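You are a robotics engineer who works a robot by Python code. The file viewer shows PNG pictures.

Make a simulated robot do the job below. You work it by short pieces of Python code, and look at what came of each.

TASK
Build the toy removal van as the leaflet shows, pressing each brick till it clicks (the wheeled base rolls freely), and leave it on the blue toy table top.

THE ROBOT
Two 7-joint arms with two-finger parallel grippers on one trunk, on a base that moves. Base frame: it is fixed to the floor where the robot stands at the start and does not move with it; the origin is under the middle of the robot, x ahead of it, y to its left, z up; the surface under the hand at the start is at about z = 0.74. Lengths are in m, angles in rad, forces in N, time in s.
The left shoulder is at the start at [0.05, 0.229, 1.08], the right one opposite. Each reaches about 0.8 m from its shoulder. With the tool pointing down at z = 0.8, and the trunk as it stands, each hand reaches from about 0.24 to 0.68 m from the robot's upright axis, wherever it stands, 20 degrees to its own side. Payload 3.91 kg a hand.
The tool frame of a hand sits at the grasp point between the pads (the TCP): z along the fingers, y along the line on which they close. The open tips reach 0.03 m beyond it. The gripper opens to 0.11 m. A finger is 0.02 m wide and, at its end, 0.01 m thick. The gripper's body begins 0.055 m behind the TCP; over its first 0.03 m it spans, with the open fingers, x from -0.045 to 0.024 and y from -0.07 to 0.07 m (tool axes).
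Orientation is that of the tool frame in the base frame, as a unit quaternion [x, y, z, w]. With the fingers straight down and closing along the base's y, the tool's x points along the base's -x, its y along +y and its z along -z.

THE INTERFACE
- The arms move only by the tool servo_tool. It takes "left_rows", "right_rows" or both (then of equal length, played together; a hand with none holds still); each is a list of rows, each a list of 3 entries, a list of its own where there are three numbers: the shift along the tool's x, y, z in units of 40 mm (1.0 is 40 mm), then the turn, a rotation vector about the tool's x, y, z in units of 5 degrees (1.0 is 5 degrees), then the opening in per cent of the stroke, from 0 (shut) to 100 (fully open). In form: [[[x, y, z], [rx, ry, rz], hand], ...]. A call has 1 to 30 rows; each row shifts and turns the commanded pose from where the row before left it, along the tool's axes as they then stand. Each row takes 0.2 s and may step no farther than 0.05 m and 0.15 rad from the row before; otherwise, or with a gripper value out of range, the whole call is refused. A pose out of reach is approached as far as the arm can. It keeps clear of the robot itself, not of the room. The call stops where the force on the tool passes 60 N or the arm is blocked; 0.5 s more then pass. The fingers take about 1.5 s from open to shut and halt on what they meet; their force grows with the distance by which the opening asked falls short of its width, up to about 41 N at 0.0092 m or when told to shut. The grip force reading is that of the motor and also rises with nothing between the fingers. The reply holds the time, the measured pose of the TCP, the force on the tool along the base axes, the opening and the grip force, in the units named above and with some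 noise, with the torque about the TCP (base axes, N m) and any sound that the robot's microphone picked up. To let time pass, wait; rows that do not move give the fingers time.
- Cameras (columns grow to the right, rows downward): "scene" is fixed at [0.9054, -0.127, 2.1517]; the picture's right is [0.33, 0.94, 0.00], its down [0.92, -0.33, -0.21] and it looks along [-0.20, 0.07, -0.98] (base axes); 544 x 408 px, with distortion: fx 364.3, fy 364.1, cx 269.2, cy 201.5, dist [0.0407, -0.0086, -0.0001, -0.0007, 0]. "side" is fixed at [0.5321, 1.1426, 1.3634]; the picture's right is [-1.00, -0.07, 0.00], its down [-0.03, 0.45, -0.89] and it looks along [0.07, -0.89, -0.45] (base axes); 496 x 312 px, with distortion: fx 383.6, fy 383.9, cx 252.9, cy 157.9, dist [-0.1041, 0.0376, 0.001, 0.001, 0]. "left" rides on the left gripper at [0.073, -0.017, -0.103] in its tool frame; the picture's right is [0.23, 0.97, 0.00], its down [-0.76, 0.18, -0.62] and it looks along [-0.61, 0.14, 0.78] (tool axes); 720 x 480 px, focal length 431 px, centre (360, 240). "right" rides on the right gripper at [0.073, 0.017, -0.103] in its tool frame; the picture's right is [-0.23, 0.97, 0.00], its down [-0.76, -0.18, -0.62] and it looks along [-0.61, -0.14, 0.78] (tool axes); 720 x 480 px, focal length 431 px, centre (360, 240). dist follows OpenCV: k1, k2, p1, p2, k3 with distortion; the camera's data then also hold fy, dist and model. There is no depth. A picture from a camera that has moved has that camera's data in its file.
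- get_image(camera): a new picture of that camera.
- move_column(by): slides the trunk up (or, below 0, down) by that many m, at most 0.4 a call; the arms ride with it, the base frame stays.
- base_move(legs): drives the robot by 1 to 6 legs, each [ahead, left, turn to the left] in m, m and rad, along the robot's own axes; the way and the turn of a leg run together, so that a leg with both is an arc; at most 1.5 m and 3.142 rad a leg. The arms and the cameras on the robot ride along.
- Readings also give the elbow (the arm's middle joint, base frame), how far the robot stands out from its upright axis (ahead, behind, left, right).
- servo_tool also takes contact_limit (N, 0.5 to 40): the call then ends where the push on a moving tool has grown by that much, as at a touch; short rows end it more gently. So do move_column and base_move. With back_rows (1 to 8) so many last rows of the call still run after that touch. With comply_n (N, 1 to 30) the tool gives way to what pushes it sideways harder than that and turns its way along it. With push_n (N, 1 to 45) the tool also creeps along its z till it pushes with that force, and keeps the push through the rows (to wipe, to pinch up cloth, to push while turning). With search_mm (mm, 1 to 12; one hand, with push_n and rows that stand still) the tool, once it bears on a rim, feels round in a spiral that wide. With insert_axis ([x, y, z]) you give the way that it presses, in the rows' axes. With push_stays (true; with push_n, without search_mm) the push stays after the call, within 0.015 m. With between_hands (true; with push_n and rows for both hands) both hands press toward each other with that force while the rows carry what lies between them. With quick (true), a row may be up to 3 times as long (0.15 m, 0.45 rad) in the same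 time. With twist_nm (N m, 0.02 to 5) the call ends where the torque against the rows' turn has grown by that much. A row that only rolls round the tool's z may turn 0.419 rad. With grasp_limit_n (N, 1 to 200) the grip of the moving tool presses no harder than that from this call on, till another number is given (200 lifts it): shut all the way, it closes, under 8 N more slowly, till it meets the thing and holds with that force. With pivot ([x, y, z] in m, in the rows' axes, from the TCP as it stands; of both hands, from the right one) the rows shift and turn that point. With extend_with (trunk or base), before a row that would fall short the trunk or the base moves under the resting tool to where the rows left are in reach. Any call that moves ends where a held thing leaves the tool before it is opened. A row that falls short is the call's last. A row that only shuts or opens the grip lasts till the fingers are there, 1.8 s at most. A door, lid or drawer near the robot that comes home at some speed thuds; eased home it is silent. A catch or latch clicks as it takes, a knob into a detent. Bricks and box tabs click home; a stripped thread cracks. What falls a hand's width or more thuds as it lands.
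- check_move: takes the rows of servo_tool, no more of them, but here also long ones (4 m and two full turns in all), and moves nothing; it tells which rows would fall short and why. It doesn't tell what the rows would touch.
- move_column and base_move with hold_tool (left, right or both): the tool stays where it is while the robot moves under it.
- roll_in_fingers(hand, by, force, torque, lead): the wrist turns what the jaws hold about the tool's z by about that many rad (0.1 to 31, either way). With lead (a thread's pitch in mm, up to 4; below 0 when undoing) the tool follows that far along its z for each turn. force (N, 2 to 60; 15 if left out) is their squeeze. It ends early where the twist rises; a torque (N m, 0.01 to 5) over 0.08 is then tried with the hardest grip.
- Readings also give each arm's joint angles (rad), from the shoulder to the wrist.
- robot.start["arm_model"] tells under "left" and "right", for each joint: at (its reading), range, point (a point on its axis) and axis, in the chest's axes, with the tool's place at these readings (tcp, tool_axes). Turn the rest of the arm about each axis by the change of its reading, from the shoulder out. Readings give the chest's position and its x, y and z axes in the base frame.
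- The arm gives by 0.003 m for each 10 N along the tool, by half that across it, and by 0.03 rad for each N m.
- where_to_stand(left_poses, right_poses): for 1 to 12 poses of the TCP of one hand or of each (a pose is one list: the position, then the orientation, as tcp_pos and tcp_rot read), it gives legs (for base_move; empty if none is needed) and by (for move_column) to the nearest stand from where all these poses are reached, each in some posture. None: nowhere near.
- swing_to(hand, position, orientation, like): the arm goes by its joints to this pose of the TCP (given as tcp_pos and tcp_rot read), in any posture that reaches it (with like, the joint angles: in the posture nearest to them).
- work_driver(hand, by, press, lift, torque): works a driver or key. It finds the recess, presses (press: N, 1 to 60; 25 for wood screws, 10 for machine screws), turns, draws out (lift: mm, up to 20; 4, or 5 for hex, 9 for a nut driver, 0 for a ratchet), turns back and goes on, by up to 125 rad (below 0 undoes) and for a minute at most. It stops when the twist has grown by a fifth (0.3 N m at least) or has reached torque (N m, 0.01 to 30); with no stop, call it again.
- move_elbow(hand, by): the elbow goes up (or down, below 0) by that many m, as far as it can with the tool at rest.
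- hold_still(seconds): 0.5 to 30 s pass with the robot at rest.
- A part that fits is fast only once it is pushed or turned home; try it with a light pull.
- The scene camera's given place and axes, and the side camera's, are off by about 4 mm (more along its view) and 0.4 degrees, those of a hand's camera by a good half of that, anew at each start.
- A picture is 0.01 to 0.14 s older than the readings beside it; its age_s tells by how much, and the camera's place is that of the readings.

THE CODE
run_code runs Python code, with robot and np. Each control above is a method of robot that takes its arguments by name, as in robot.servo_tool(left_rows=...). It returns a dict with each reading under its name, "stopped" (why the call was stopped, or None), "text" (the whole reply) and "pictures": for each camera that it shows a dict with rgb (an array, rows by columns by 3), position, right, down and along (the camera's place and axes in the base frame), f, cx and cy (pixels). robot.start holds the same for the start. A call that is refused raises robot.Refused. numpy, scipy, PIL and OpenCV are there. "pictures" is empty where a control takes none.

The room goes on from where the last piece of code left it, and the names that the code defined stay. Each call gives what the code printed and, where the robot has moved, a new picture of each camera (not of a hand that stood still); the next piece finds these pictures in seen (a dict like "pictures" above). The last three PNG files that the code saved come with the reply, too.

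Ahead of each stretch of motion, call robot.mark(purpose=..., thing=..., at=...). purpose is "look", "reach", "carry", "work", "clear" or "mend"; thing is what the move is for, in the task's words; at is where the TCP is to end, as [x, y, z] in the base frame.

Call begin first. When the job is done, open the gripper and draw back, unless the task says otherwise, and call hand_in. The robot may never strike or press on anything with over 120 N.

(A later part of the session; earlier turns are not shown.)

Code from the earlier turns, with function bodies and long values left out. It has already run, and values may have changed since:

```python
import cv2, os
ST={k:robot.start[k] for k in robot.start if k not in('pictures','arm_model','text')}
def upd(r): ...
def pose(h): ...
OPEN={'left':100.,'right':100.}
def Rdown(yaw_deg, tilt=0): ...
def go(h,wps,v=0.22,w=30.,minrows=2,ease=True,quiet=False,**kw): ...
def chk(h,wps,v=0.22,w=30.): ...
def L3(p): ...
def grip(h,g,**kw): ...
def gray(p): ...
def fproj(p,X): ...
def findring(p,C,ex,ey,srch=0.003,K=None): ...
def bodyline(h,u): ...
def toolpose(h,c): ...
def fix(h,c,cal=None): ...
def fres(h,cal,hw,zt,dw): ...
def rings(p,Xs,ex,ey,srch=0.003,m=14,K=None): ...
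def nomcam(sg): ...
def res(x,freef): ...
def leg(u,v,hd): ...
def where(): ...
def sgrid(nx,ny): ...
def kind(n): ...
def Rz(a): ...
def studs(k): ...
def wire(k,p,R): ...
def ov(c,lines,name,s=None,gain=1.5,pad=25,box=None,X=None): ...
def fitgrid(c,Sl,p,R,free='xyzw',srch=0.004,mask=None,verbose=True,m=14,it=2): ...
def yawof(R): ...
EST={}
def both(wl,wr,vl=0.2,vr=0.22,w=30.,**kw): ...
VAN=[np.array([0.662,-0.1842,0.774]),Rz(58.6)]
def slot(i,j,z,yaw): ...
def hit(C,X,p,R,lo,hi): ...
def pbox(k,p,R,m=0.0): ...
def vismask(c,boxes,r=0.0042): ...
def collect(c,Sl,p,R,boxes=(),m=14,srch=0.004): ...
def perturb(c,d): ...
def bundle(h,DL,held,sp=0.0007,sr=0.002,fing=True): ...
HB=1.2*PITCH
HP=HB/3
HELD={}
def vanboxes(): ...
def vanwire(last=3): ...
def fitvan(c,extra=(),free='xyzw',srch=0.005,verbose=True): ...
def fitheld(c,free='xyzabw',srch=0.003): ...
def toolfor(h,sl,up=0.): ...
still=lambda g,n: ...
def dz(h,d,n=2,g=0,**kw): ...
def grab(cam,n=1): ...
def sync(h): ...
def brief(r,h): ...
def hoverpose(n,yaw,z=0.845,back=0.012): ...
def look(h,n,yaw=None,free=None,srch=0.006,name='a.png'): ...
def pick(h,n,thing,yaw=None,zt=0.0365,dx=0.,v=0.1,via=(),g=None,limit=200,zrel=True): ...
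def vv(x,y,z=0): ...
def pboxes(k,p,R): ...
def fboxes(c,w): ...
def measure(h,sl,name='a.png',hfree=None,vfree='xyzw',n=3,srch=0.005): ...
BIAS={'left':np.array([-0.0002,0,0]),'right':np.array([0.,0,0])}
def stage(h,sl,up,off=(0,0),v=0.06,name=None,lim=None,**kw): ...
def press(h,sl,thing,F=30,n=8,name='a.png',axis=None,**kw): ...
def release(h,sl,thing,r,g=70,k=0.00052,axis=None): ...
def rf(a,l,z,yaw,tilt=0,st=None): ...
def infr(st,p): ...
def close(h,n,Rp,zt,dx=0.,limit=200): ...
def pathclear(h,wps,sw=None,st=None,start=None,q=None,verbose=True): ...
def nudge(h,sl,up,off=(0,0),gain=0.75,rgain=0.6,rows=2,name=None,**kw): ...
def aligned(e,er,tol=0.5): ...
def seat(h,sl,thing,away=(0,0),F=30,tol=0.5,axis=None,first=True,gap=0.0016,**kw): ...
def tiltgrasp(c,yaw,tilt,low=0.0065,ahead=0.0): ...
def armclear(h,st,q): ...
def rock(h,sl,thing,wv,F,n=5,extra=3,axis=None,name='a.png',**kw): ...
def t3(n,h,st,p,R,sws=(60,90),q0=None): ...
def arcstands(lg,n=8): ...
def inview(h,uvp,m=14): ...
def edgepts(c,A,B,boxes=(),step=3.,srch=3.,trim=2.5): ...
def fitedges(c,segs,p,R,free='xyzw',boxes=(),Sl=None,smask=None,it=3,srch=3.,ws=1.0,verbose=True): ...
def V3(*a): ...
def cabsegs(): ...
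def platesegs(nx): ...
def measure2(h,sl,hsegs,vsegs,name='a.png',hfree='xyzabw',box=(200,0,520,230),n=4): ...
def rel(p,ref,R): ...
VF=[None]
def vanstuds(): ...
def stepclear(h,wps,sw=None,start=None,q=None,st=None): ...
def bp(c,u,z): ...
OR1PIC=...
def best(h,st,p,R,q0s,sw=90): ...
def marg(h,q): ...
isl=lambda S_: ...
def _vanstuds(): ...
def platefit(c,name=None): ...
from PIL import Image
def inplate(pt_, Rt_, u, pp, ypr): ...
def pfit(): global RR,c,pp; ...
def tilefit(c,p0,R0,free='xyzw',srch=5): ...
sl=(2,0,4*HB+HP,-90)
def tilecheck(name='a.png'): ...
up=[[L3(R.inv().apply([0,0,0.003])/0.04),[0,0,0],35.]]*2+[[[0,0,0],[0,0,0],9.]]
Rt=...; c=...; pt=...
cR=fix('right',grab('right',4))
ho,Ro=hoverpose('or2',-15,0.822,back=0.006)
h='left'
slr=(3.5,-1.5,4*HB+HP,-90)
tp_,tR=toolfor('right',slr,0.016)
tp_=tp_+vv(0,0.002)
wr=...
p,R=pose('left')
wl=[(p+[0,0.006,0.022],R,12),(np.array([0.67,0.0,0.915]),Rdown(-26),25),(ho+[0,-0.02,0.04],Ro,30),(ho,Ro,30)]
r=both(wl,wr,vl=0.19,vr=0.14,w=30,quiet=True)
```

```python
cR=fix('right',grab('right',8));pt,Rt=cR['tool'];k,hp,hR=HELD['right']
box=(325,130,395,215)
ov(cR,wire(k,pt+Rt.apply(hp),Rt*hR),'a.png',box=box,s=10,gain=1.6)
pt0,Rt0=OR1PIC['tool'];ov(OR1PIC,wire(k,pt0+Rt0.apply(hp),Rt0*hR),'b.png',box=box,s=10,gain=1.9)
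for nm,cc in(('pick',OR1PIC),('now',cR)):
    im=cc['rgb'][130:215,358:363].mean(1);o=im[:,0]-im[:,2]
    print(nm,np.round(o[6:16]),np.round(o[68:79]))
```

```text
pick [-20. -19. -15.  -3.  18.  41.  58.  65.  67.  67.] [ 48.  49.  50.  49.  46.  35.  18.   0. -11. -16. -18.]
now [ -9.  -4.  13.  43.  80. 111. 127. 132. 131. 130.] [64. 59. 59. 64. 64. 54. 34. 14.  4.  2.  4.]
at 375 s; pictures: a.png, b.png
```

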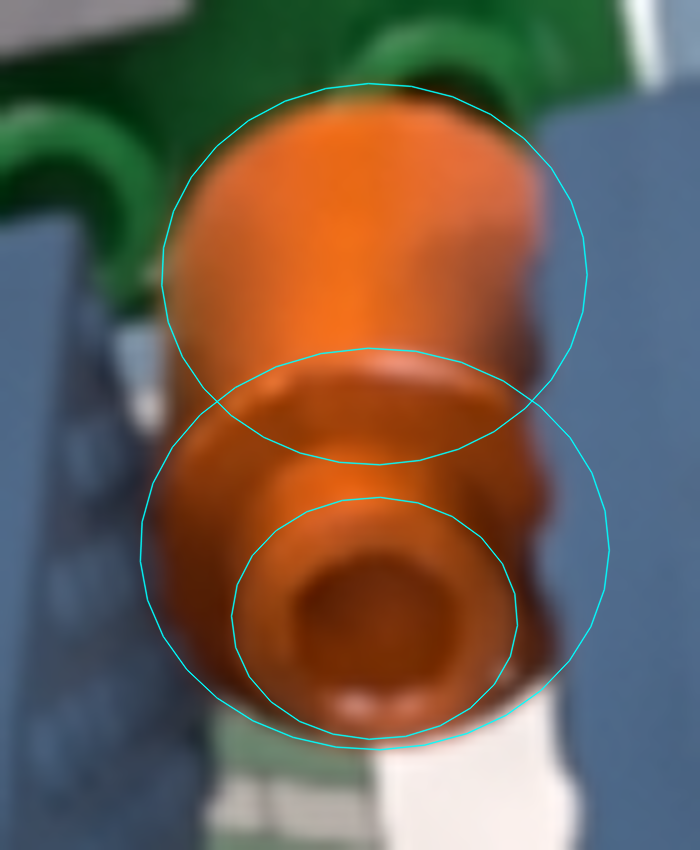

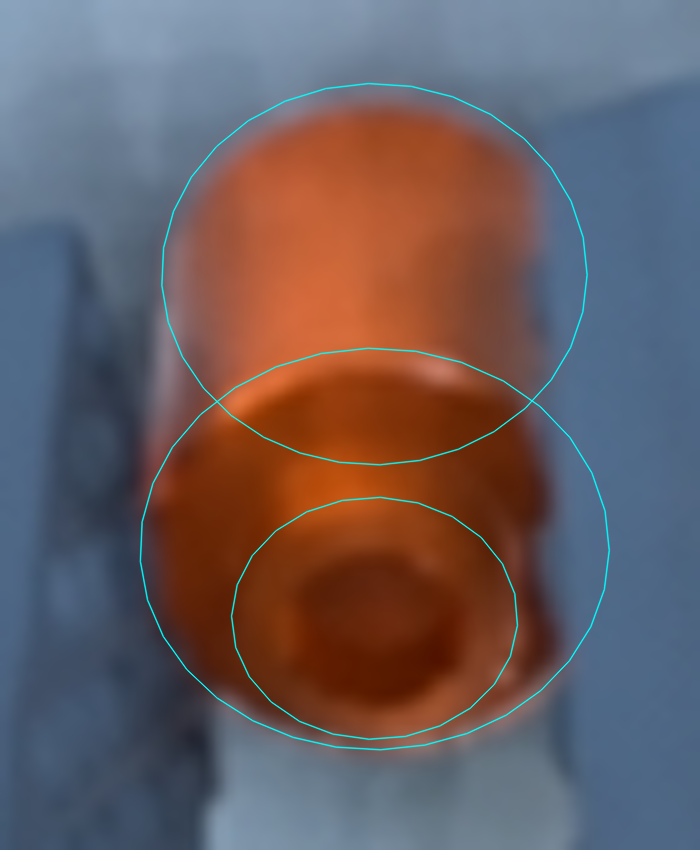

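```python
h='right';HELD[h]=('round',np.array([0.00108,0.0001,0.03889]),HELD[h][2])
ST['right_tcp_pos'],ST['right_tcp_rot']=pt,Rt.as_quat()
VF[0]=lambda S_:~isl(S_)
e,er,r=nudge(h,slr,0.0062,(0,0),gain=0.9,rgain=0.8,rows=3,hfree='')
e,er,r=nudge(h,slr,0.0044,(0,0),gain=0.7,rgain=0.3,name='a.png',hfree='')
```

```text
t=376.0 right [ 0.7128 -0.1496  0.9004] F [0.6, -0.5, 0.0] w 0.0142 elbow [0.5933, -0.4268, 1.0685] ['stops so far: 2']
   fit n=10 rms=0.09 [ 0.6622 -0.1843  0.7738] ypr [57.93  0.    0.  ]
   OFFSET mm (rear,near,up) [-1.11  0.98  5.51] deg [ 0.22 -0.2   0.1 ]
 t=376.5 right [ 0.7135 -0.1495  0.8998] F [-0.1, 0.2, -0.7] w 0.0142 elbow [0.5932, -0.4228, 1.0679] ['stops so far: 2']
   fit n=10 rms=0.09 [ 0.6621 -0.1838  0.7732] ypr [57.99  0.    0.  ]
   OFFSET mm (rear,near,up) [0.11 0.19 4.34] deg [ 0.27 -0.16  0.13]
at 377 s; pictures: scene, right, side, a.png
```

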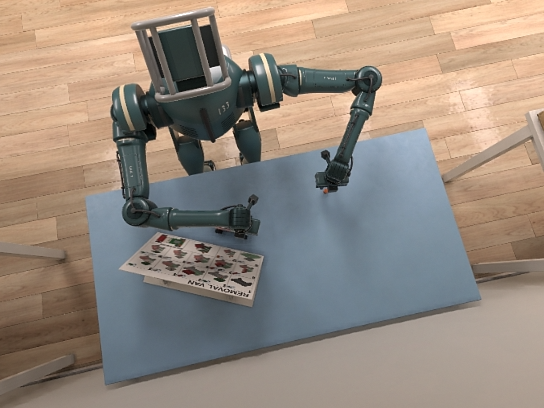

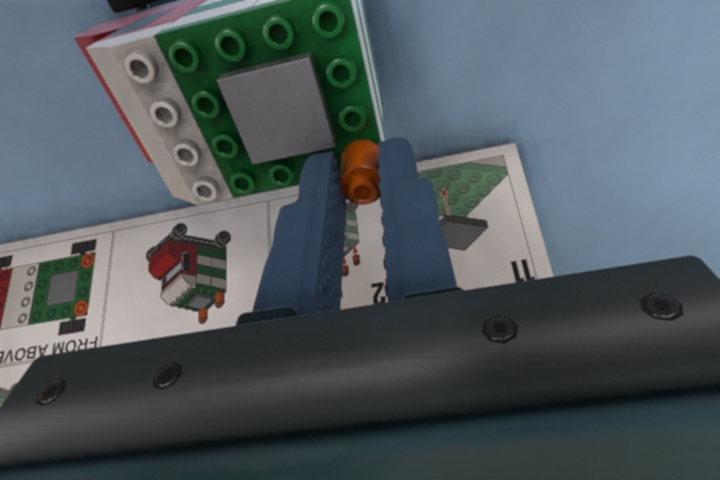

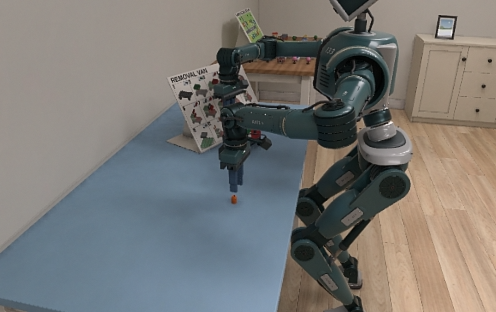

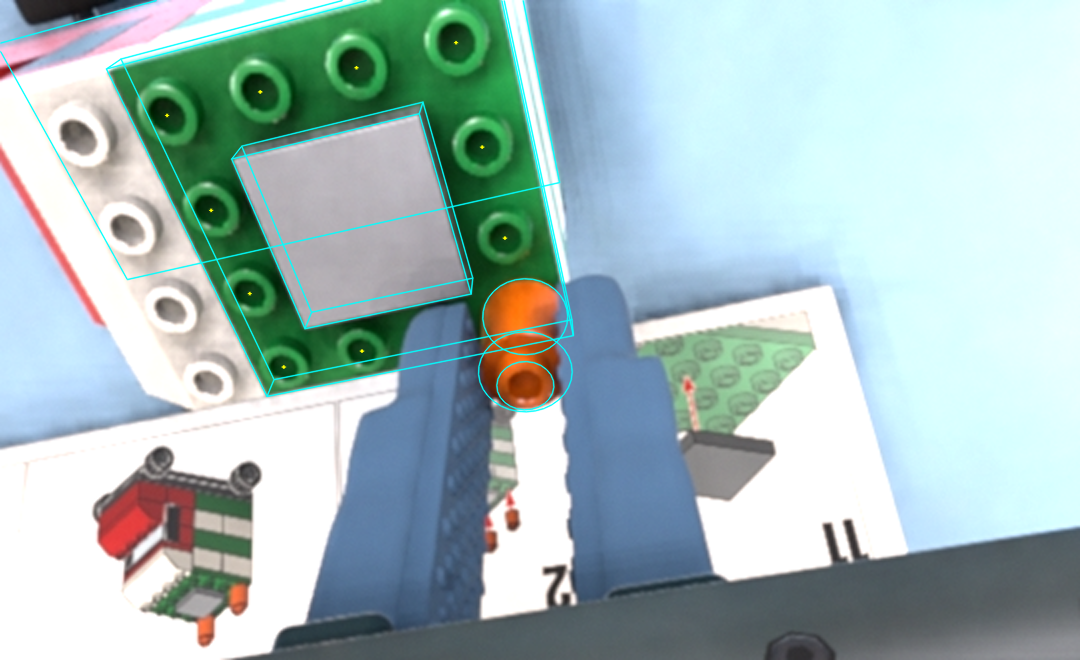

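```python
e,er,r=press(h,slr,'orange round brick',9,n=9,hfree='')
```

```text
t=378.5 right [ 0.7132 -0.1492  0.8961] F [-0.1, -0.4, 6.8] w 0.0142 elbow [0.5935, -0.4257, 1.0641] ['heard: click', 'stops so far: 2']
   torque [0.0, -0.01, 0.04]
   fit n=10 rms=0.08 [ 0.662  -0.1842  0.7746] ypr [58.04  0.    0.  ]
   OFFSET mm (rear,near,up) [-0.01 -0.02  0.22] deg [-0.01 -0.05  0.04]
at 379 s; pictures: scene, right, side, a.png
```

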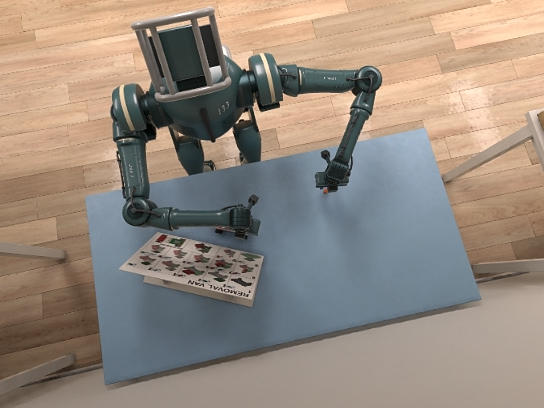

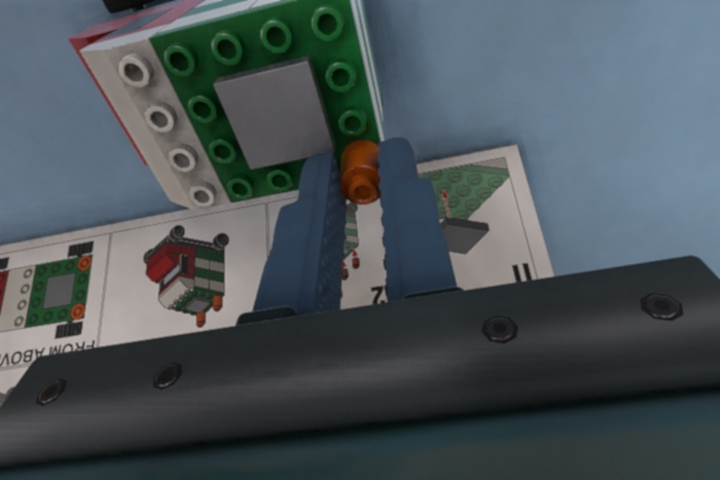

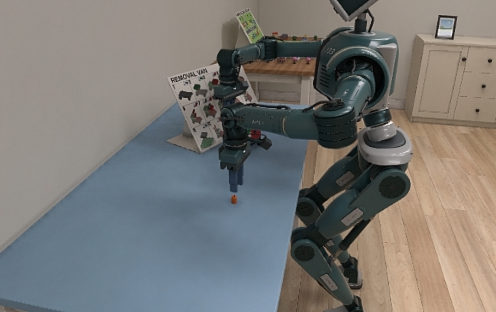

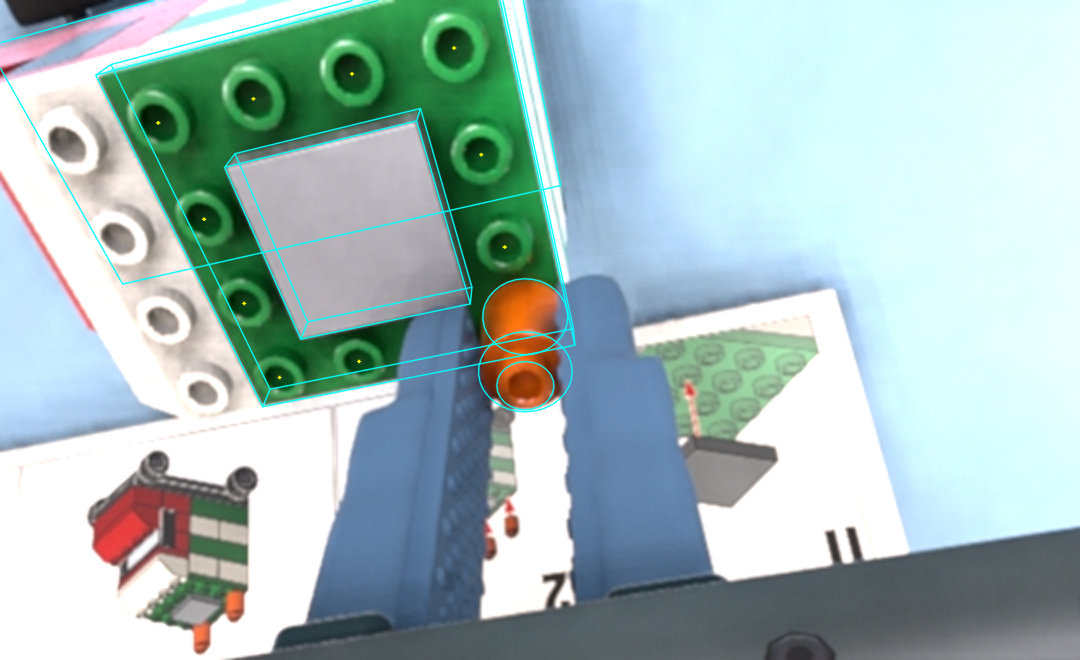

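```python
p,R=release('right',slr,'orange round brick',r,g=30,k=0.0004)
sync('left');po=EST['or2'][0];Ro=Rdown(-15);tgl=np.r_[po[:2],0.7422+0.037]
wr=[(p+[0,0,0.035],R,30),(np.array([0.62,-0.30,0.96]),Rdown(-30),55),(np.array([0.53,-0.43,0.96]),Rdown(-25),80)]
m,_,_=pathclear('right',wr);t=chk('right',wr);print(t)
if 'every row' in t and m.min()>0.03:
    robot.mark(purpose='reach',thing='orange round brick',at=L3(tgl))
    r=both([(tgl+[0,0,0.02],Ro,30),(tgl,Ro,30)],wr,vl=0.03,vr=0.18,quiet=True);brief(r,'left');brief(r,'right')
    cs=[fix('left',grab('left',1)) for i in range(4)];print([round(q['tool'][0][2],4) for q in cs])
    c0=fix('left',grab('left',6));pp,_,_,_=fitgrid(c0,studs('round'),np.r_[po[:2],0.7422],Rz(0),'xy',0.004)
    pt,Rt=c0['tool'];print('round in tool',(Rt.inv().apply(pp-pt)*1e3).round(2))
    ov(c0,wire('round',pp,Rz(0)),'a.png',pad=20,s=10,gain=1.4)
```

```text
t=379.2 right [ 0.7129 -0.1499  0.8944] F [-0.3, 0.0, 3.5] w 0.0142 elbow [0.5935, -0.4257, 1.0641] ['stops so far: 2']
 t=380.0 right [ 0.712  -0.15    0.8933] F [0.2, -0.2, 0.1] w 0.0331 elbow [0.595, -0.4259, 1.0616] ['stops so far: 2']
   leaflet clearance (upper,fore,wrist,hand) [0.12  0.13  0.134 0.119] ik err 0.0000 sw 95 
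   qmin [ 1.54  0.16 -1.47  1.47 -1.61  1.67 -1.67] qmax [ 1.66  1.31 -1.35  2.4  -1.34  1.75 -1.3 ]
every row is in reach
 t=382.8 left [0.6568 0.1997 0.7785] F [0.6, -0.4, -0.5] w 0.0325 elbow [0.4283, 0.3756, 1.051] ['stops so far: 2']
 t=382.8 right [ 0.5305 -0.4276  0.9619] F [0.3, 0.3, 0.0] w 0.0878 elbow [0.37, -0.6701, 1.0803] ['stops so far: 2']
[np.float64(0.7778), np.float64(0.7778), np.float64(0.7778), np.float64(0.7778)]
   fit n=1 rms=0.00 [0.6552 0.1999 0.7422] ypr [0. 0. 0.]
round in tool [ 0.53  0.02 35.57]
at 383 s; pictures: scene, right, left, side, a.png
```

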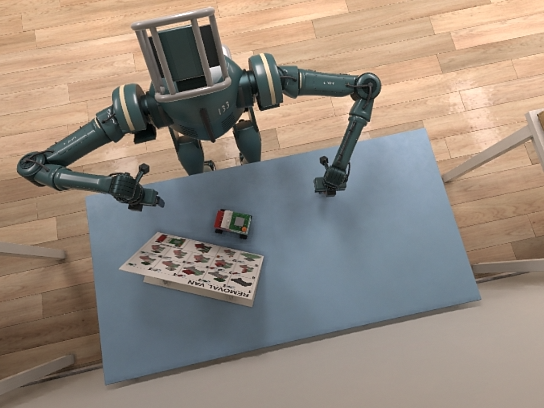

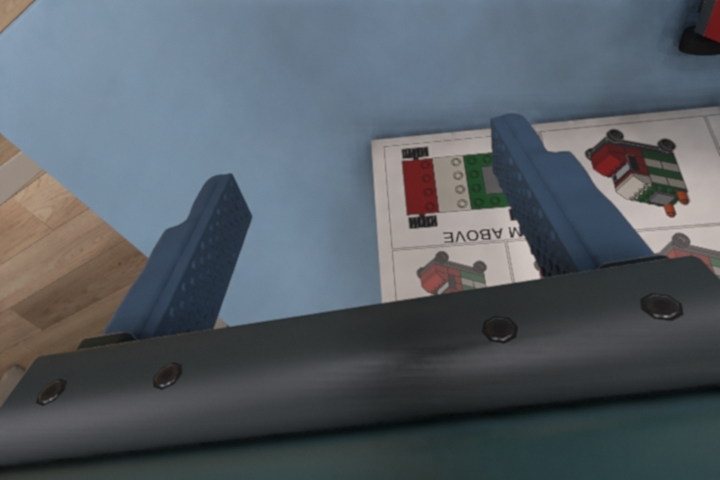

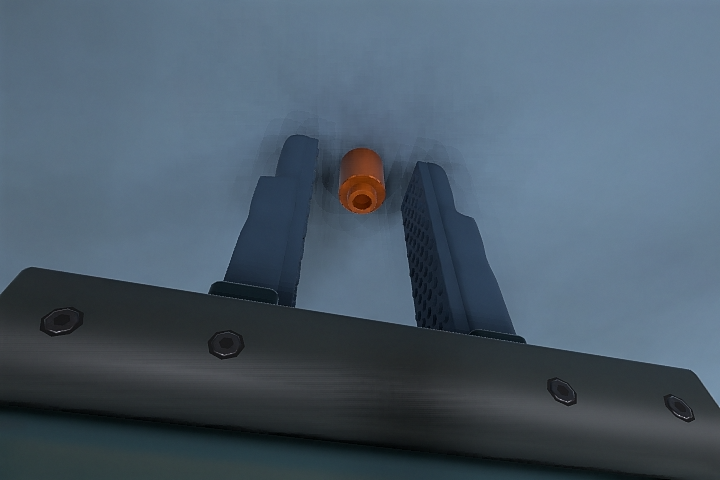

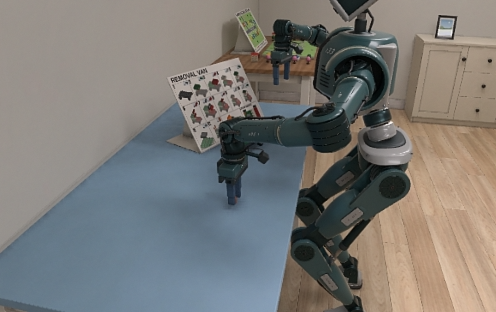

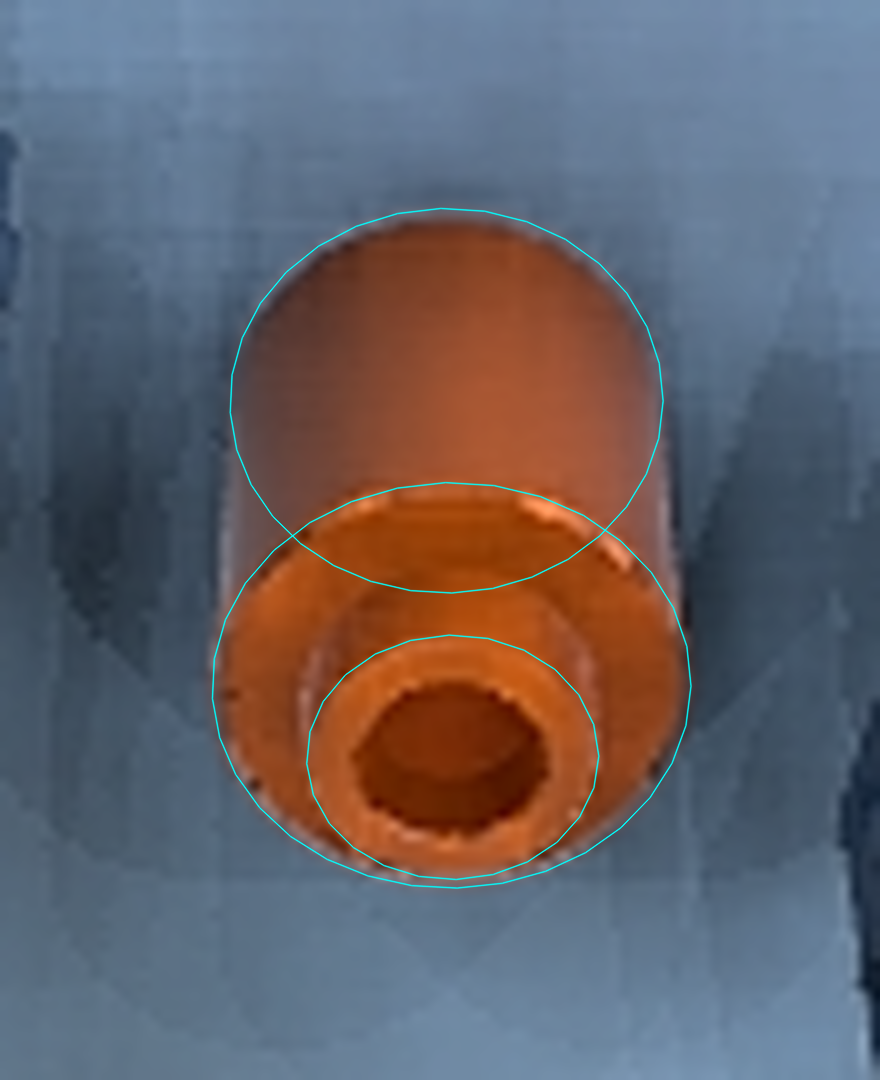

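```python
h='left'
r=grip(h,0,grasp_limit_n=200);brief(r,h);print(r['left_grip_force'])
c=fix(h,grab(h,6));pt,Rt=c['tool'];print(pt[2]);ST['left_tcp_pos'],ST['left_tcp_rot']=pt,Rt.as_quat()
zt=np.mean([0.7785,0.7778,pt[2],r['left_tcp_pos'][2]])-0.7422
hp0=np.array([0.00053-0.62*(zt-0.03557),0.00002+0.145*(zt-0.03557),zt]);print(hp0)
HELD[h]=('round',hp0,Rt.inv()*Rz(-15));fitheld(c,'xy',0.002);hp1=HELD[h][1];OR2HELD=c
ov(c,wire('round',pt+Rt.apply(hp1),Rz(0)),'b.png',pad=20,s=10,gain=1.6)
HELD[h]=('round',np.array([hp0[0],-0.0001,zt]),HELD[h][2])
sl=(3.5,1.5,4*HB+HP,-90);tp_,tR=toolfor(h,sl,0.014);tp_=tp_+vv(0,0.002)
p,R=pose(h)
wl=[(p+[0,-0.004,0.045],R,0),(np.array([0.655,0.09,0.89]),Rdown(-21),0),(tp_+[-0.004,0.045,0.016],Rdown(-31),0),(tp_,tR,0)]
m,_,_=pathclear(h,wl);t=chk(h,wl);print(t)
if 'every row' in t and 0.012<r['left_width']<0.017:
    robot.mark(purpose='carry',thing='orange round brick',at=L3(toolfor(h,sl)[0]))
    r=go(h,wl,v=0.14,w=30,quiet=True);brief(r,h)
    e,er=measure(h,sl,'a.png',hfree='',srch=0.006)
```

```text
t=383.6 left [0.6568 0.1997 0.7786] F [0.6, 0.1, -0.3] w 0.0143 elbow [0.4283, 0.3756, 1.051] ['stops so far: 2']
40.7
0.7785949517604063
[0.0002 0.0001 0.0362]
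   held n=1 rms=0.00 [-0.07 -0.24 36.17] rot [0.16 0.19 0.14]
   leaflet clearance (upper,fore,wrist,hand) [0.425 0.233 0.176 0.162] ik err 0.0000 sw 83 
   qmin [ 1.37  0.43 -1.89  1.83  1.41 -1.51  0.48] qmax [ 1.81  1.37 -1.66  2.12  1.71 -1.33  0.91]
every row is in reach
 t=387.1 left [ 0.6684 -0.123   0.9066] F [-0.4, -0.7, 1.3] w 0.0141 elbow [0.6181, 0.172, 1.0639] ['stops so far: 2']
   fit n=5 rms=0.03 [ 0.6607 -0.184   0.7756] ypr [58.01  0.    0.  ]
   OFFSET mm (rear,near,up) [ 0.66  2.09 13.54] deg [-0.14  0.15  0.04]
at 387 s; pictures: scene, left, side, b.png, a.png
```

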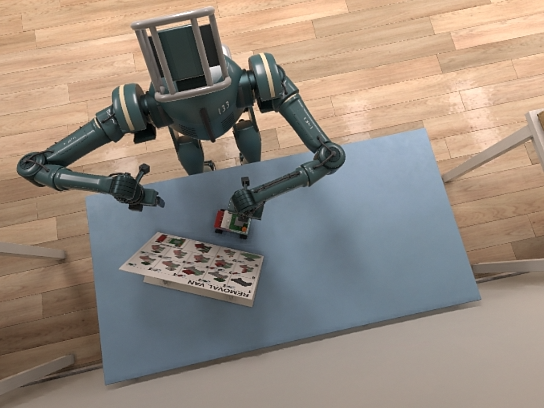

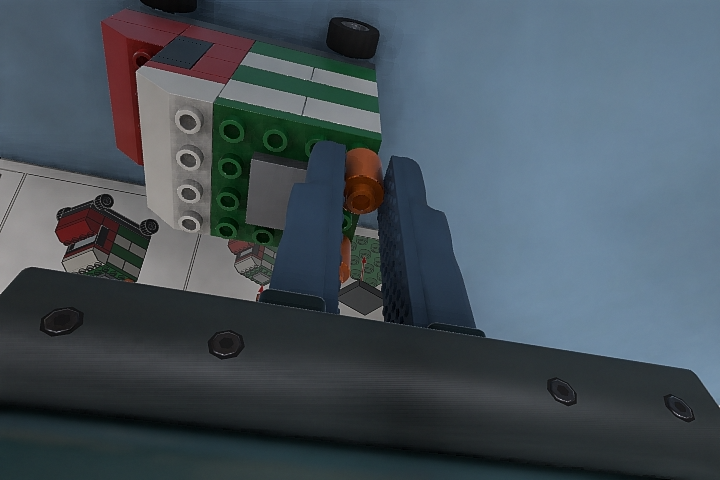

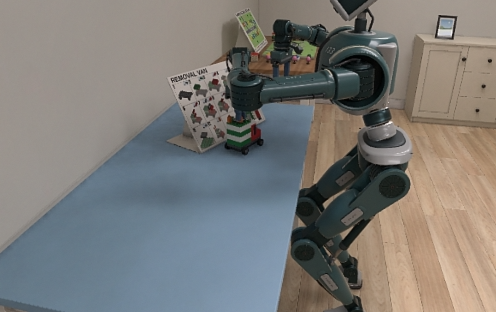

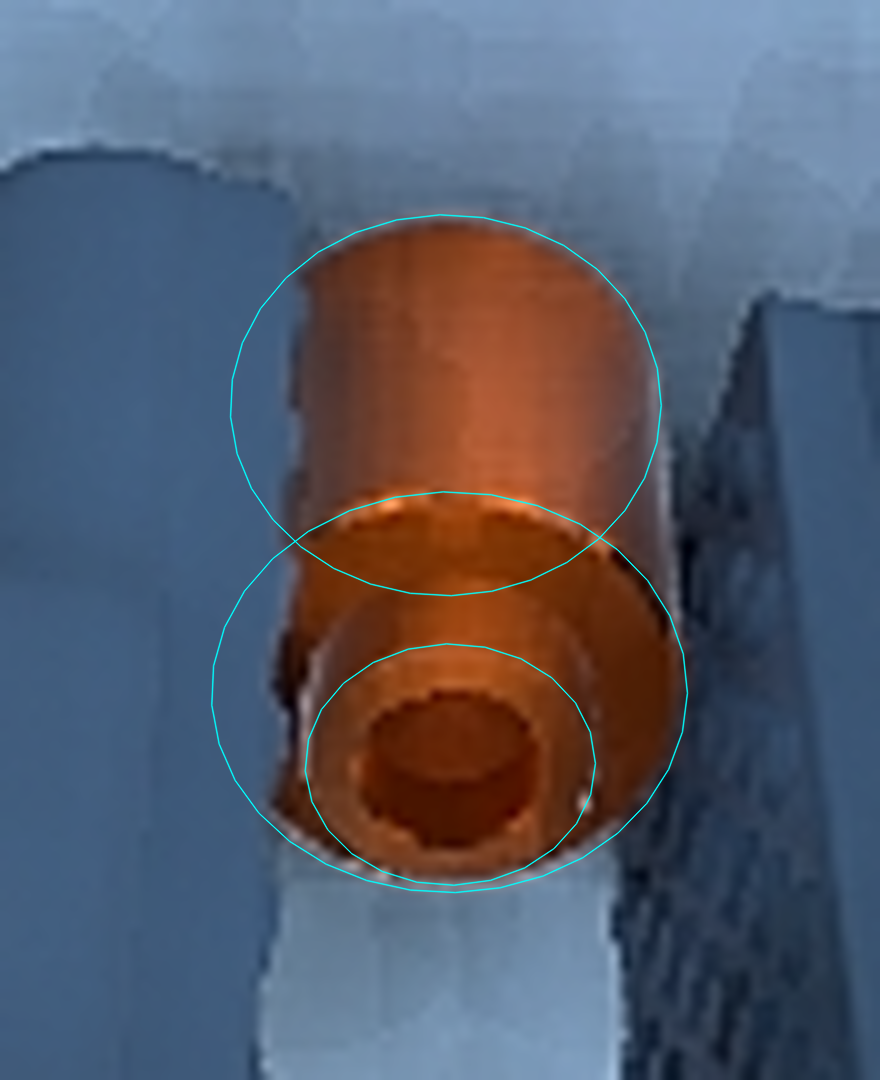

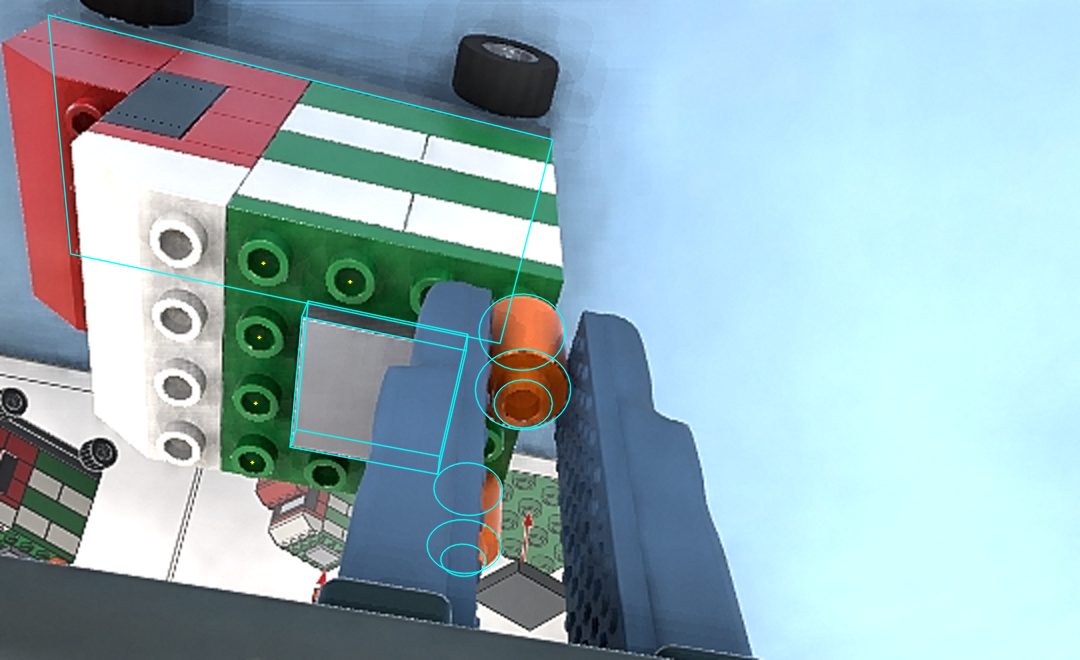

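```python
HELD[h]=('round',np.array([0.0001,-0.00018,zt]),HELD[h][2]);BIAS['left']=np.zeros(3)
e,er,r=nudge(h,sl,0.0060,(0,0),gain=0.85,rgain=0.5,rows=3,hfree='')
if np.hypot(e[0],e[1])>0.3 or e[2]>6.5: e,er,r=nudge(h,sl,0.0044,(0,0),gain=0.65,rgain=0.2,name='a.png',hfree='')
if np.hypot(e[0],e[1])<0.42 or e[2]<3.2: e,er,r=press(h,sl,'orange round brick',9,n=10,hfree='')
```

```text
t=387.9 left [ 0.6712 -0.1224  0.9012] F [0.8, 0.2, 0.1] w 0.0141 elbow [0.622, 0.1755, 1.0633] ['stops so far: 2']
   fit n=5 rms=0.04 [ 0.66   -0.1852  0.7744] ypr [58.  0.  0.]
   OFFSET mm (rear,near,up) [0.75 0.94 6.41] deg [ 0.01  0.12 -0.11]
 t=388.6 left [ 0.6711 -0.1248  0.8981] F [0.3, -0.6, 0.0] w 0.0141 elbow [0.6234, 0.1727, 1.0632] ['stops so far: 2']
   fit n=5 rms=0.03 [ 0.6615 -0.1841  0.7745] ypr [57.99  0.    0.  ]
   OFFSET mm (rear,near,up) [-0.23 -0.5   4.05] deg [-0.08  0.16 -0.06]
at 389 s; pictures: scene, left, side, a.png
```

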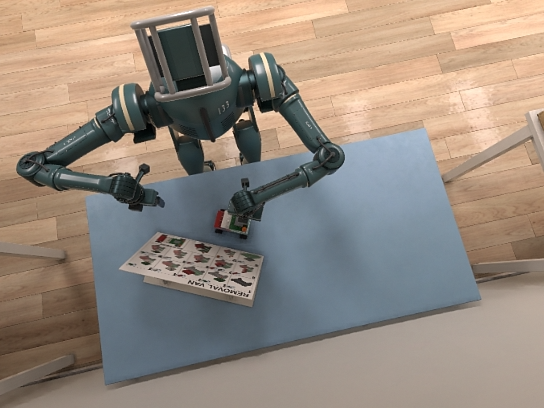

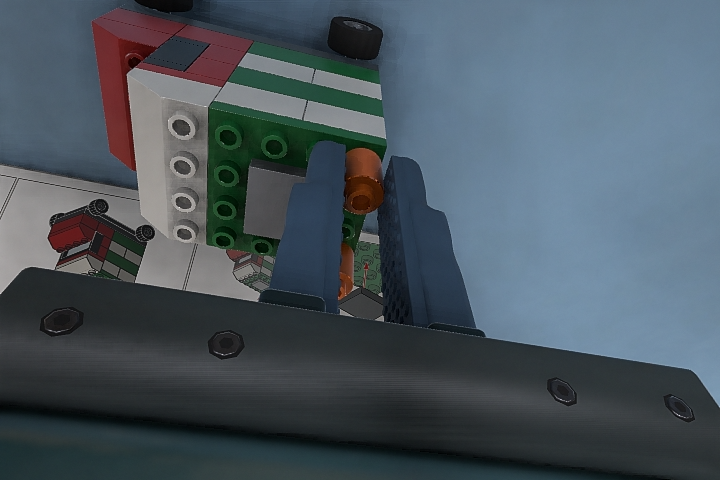

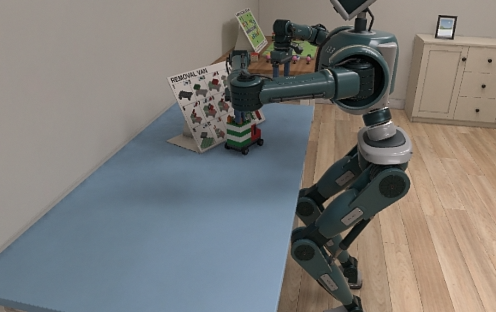

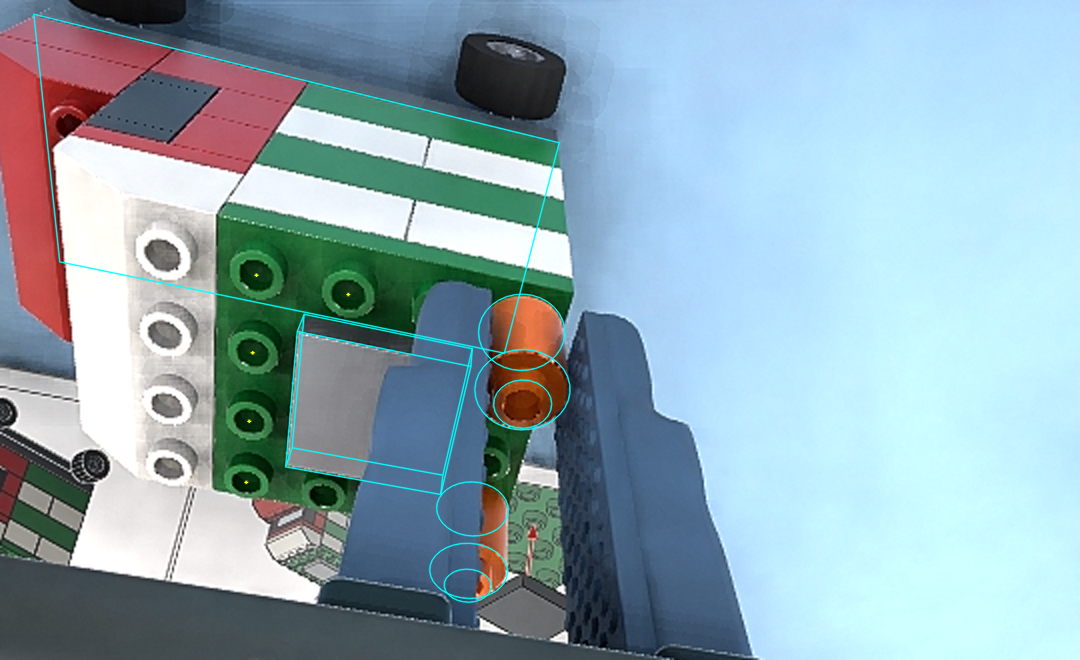

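```python
e,er,r=nudge(h,sl,0.0034,(0,0),gain=0.9,rgain=0.2,name='a.png',hfree='')
if np.hypot(e[0],e[1])<0.42 or e[2]<3.3: e,er,r=press(h,sl,'orange round brick',9,n=9,hfree='')
```

```text
t=389.2 left [ 0.6713 -0.1232  0.8981] F [0.1, -0.7, 0.4] w 0.0141 elbow [0.6202, 0.1721, 1.0629] ['stops so far: 2']
   fit n=5 rms=0.03 [ 0.6621 -0.1834  0.7747] ypr [57.94  0.    0.  ]
   OFFSET mm (rear,near,up) [ 0.1  -0.21  3.15] deg [-0.2   0.19 -0.  ]
 t=391.2 left [ 0.6713 -0.1239  0.8939] F [-0.9, 0.1, 8.3] w 0.0141 elbow [0.6196, 0.1736, 1.0623] ['heard: click', 'stops so far: 2']
   torque [0.01, 0.01, -0.05]
   fit n=5 rms=0.07 [ 0.6615 -0.1847  0.7744] ypr [57.86  0.    0.  ]
   OFFSET mm (rear,near,up) [ 0.12 -0.12 -0.33] deg [-0.27  0.16  0.02]
at 391 s; pictures: scene, left, side, a.png
```

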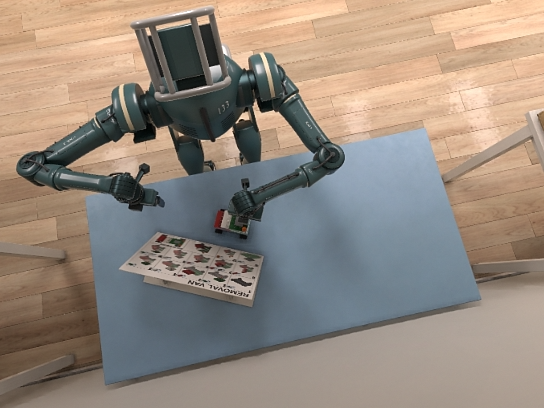

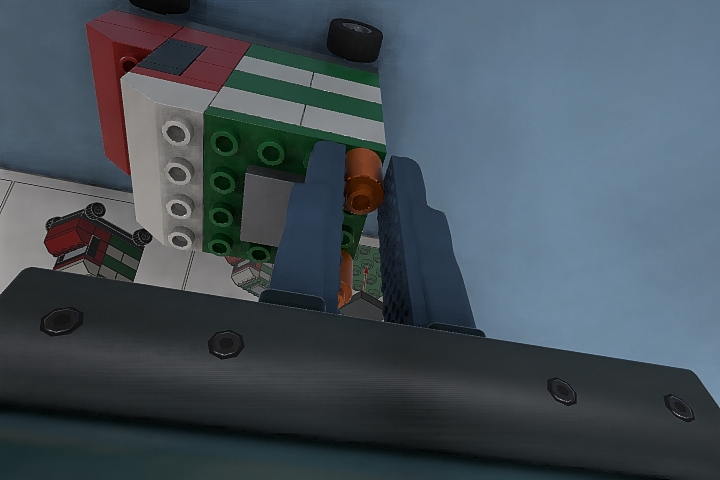

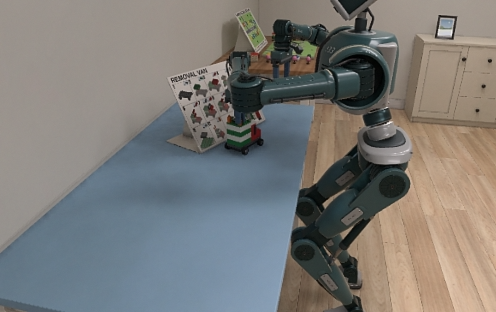

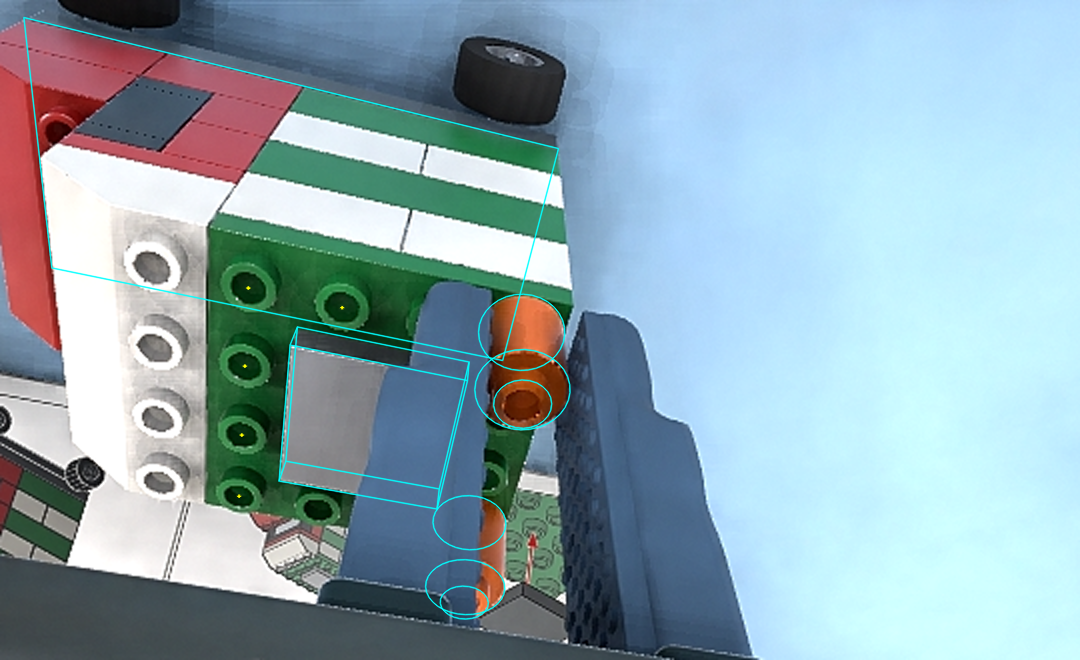

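```python
p,R=release(h,sl,'orange round brick',r,g=30,k=0.0004)
wl=[(p+[0,0,0.035],R,30),(np.array([0.61,-0.10,0.965]),Rdown(-32,3),70),(np.array([0.55,-0.085,0.975]),Rdown(-32,8),100)]
t=chk(h,wl);print(t)
if 'every row' in t:
    robot.mark(purpose='clear',thing='toy removal van',at=[0.55,-0.085,0.975])
    r=go(h,wl,v=0.13,w=30,quiet=True);brief(r,h)
    c=fix(h,grab(h,6));ov(c,[],'a.png',box=(150,20,520,300),s=4,gain=1.5)
```

```text
t=392.0 left [ 0.6715 -0.1236  0.8934] F [0.4, -1.1, 3.1] w 0.0141 elbow [0.6196, 0.1736, 1.0623] ['stops so far: 2']
 t=392.6 left [ 0.6704 -0.124   0.893 ] F [-0.2, -0.5, 0.3] w 0.0332 elbow [0.6196, 0.1736, 1.0623] ['stops so far: 2']
every row is in reach
 t=394.6 left [ 0.5524 -0.0837  0.9758] F [0.1, 0.0, -0.1] w 0.1103 elbow [0.6035, 0.2145, 1.1071] ['stops so far: 2']
at 395 s; pictures: scene, left, side, a.png
```

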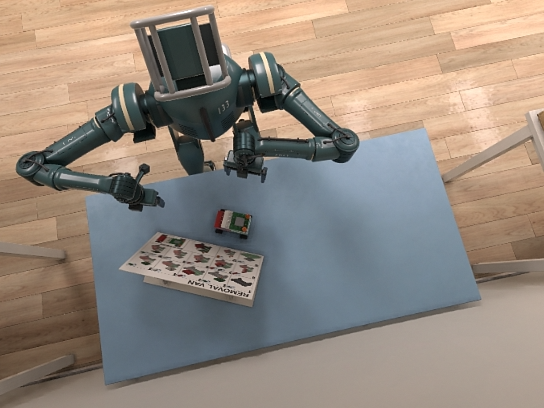

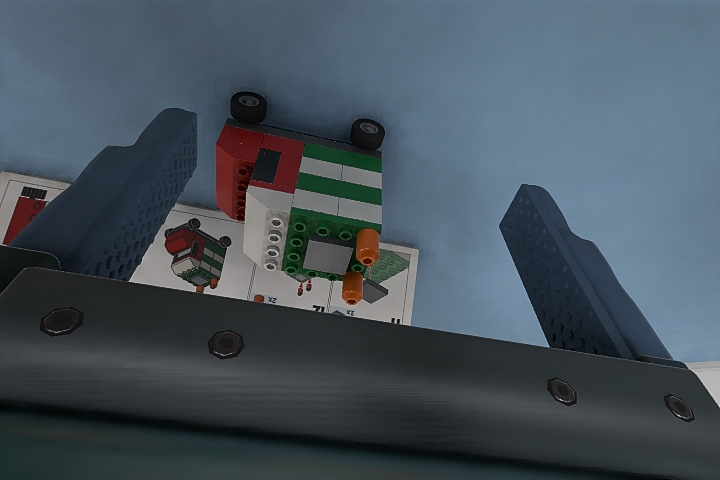

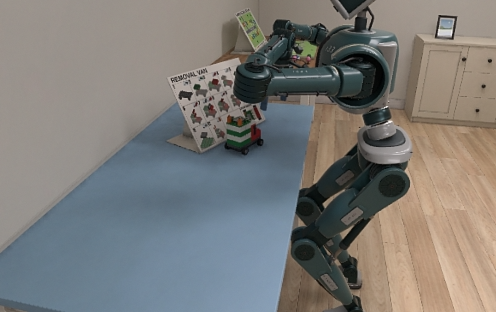

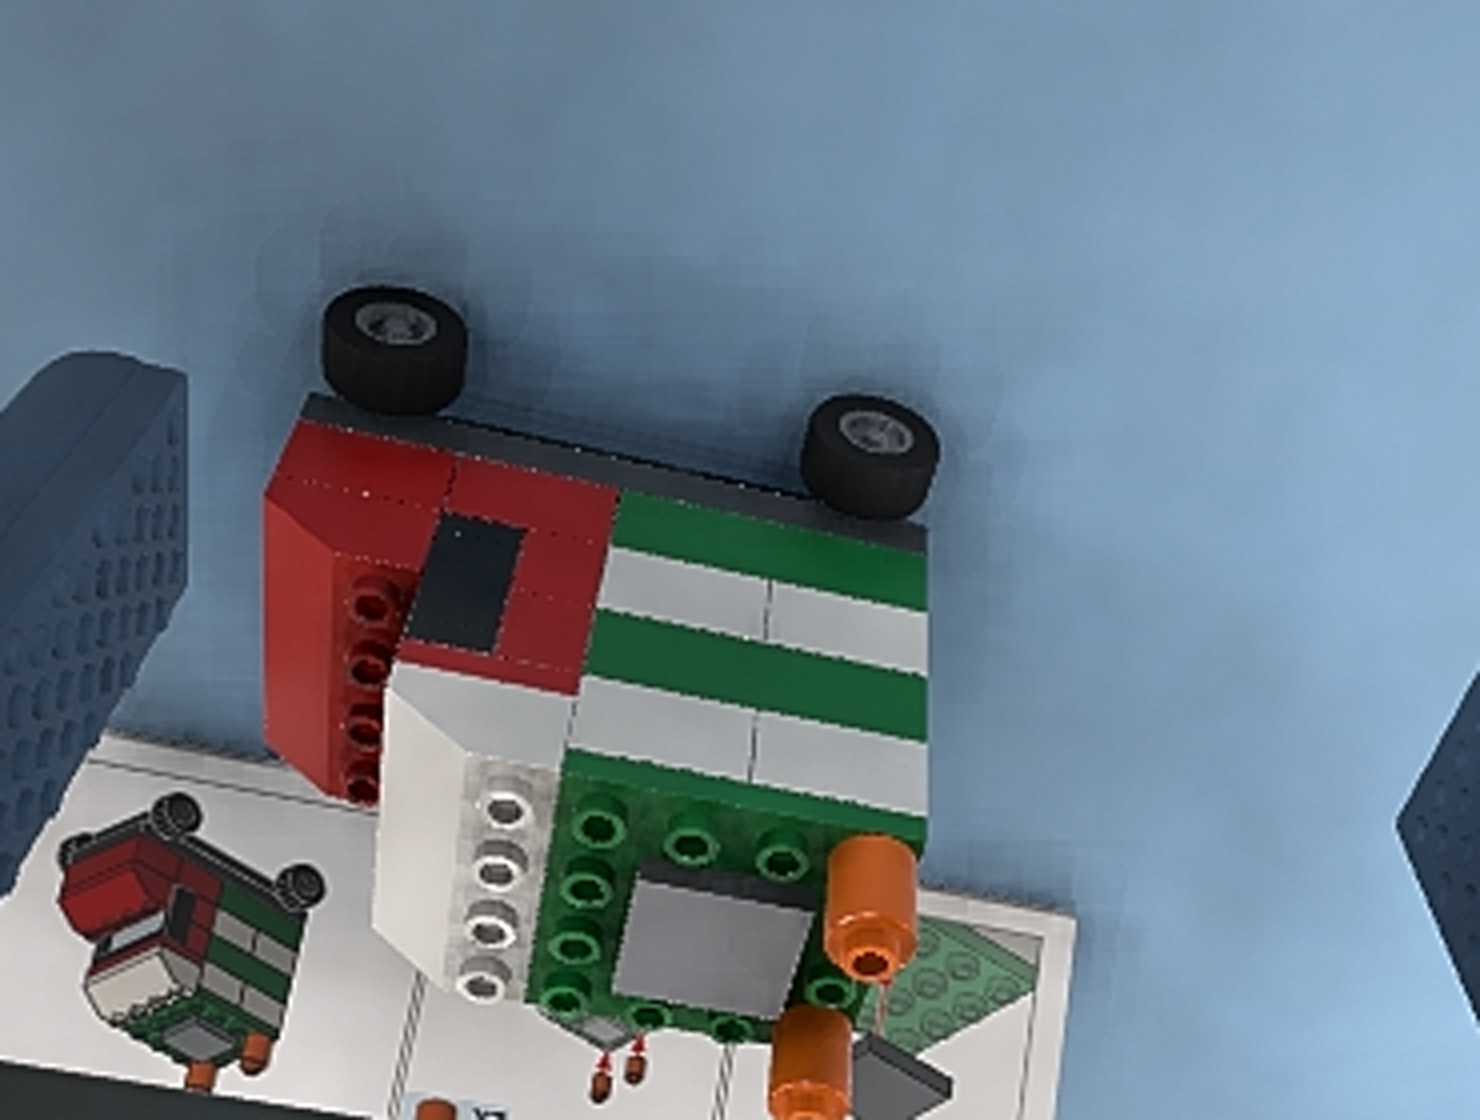

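```python
VF[0]=None;fitvan(c,fboxes(c,ST['left_width']),srch=0.004);v0=VAN[0].copy();im0=c['rgb']
r=upd(robot.hold_still(seconds=1.5));brief(r,'left');print(r['right_width'])
c=fix('left',grab('left',6));print('picture change',np.abs(c['rgb']-im0)[90:300,210:390].mean())
print(cv2.phaseCorrelate(im0[90:230,210:390].mean(2).astype(np.float64),c['rgb'][90:230,210:390].mean(2).astype(np.float64)))
s0=robot.start['pictures']['scene']['rgb'] if 'pictures' in robot.start else robot.start['scene']['rgb']
s1=grab('scene',4)['rgb'].astype(np.uint8)
Image.fromarray(np.vstack([s0[150:390,70:490],s1[150:390,70:490]])).resize((1260,1440),Image.BICUBIC).save('a.png')
d1=grab('side',6)['rgb'];Image.fromarray(np.clip(d1[95:170,200:285]*1.5,0,255).astype(np.uint8)).resize((1020,900),Image.BICUBIC).save('b.png')
```

```text
fit n=17 rms=0.15 [ 0.6603 -0.1837  0.7764] ypr [57.92  0.    0.  ]
 t=396.1 left [ 0.5527 -0.0839  0.9756] F [0.6, 0.4, 0.4] w 0.1103 elbow [0.6035, 0.2145, 1.1071] ['stops so far: 2']
0.0878
picture change 4.9108095
((-0.06132245157867544, 0.5469388460704607), 0.9371228470627906)
at 396 s; pictures: scene, side, a.png, b.png
```

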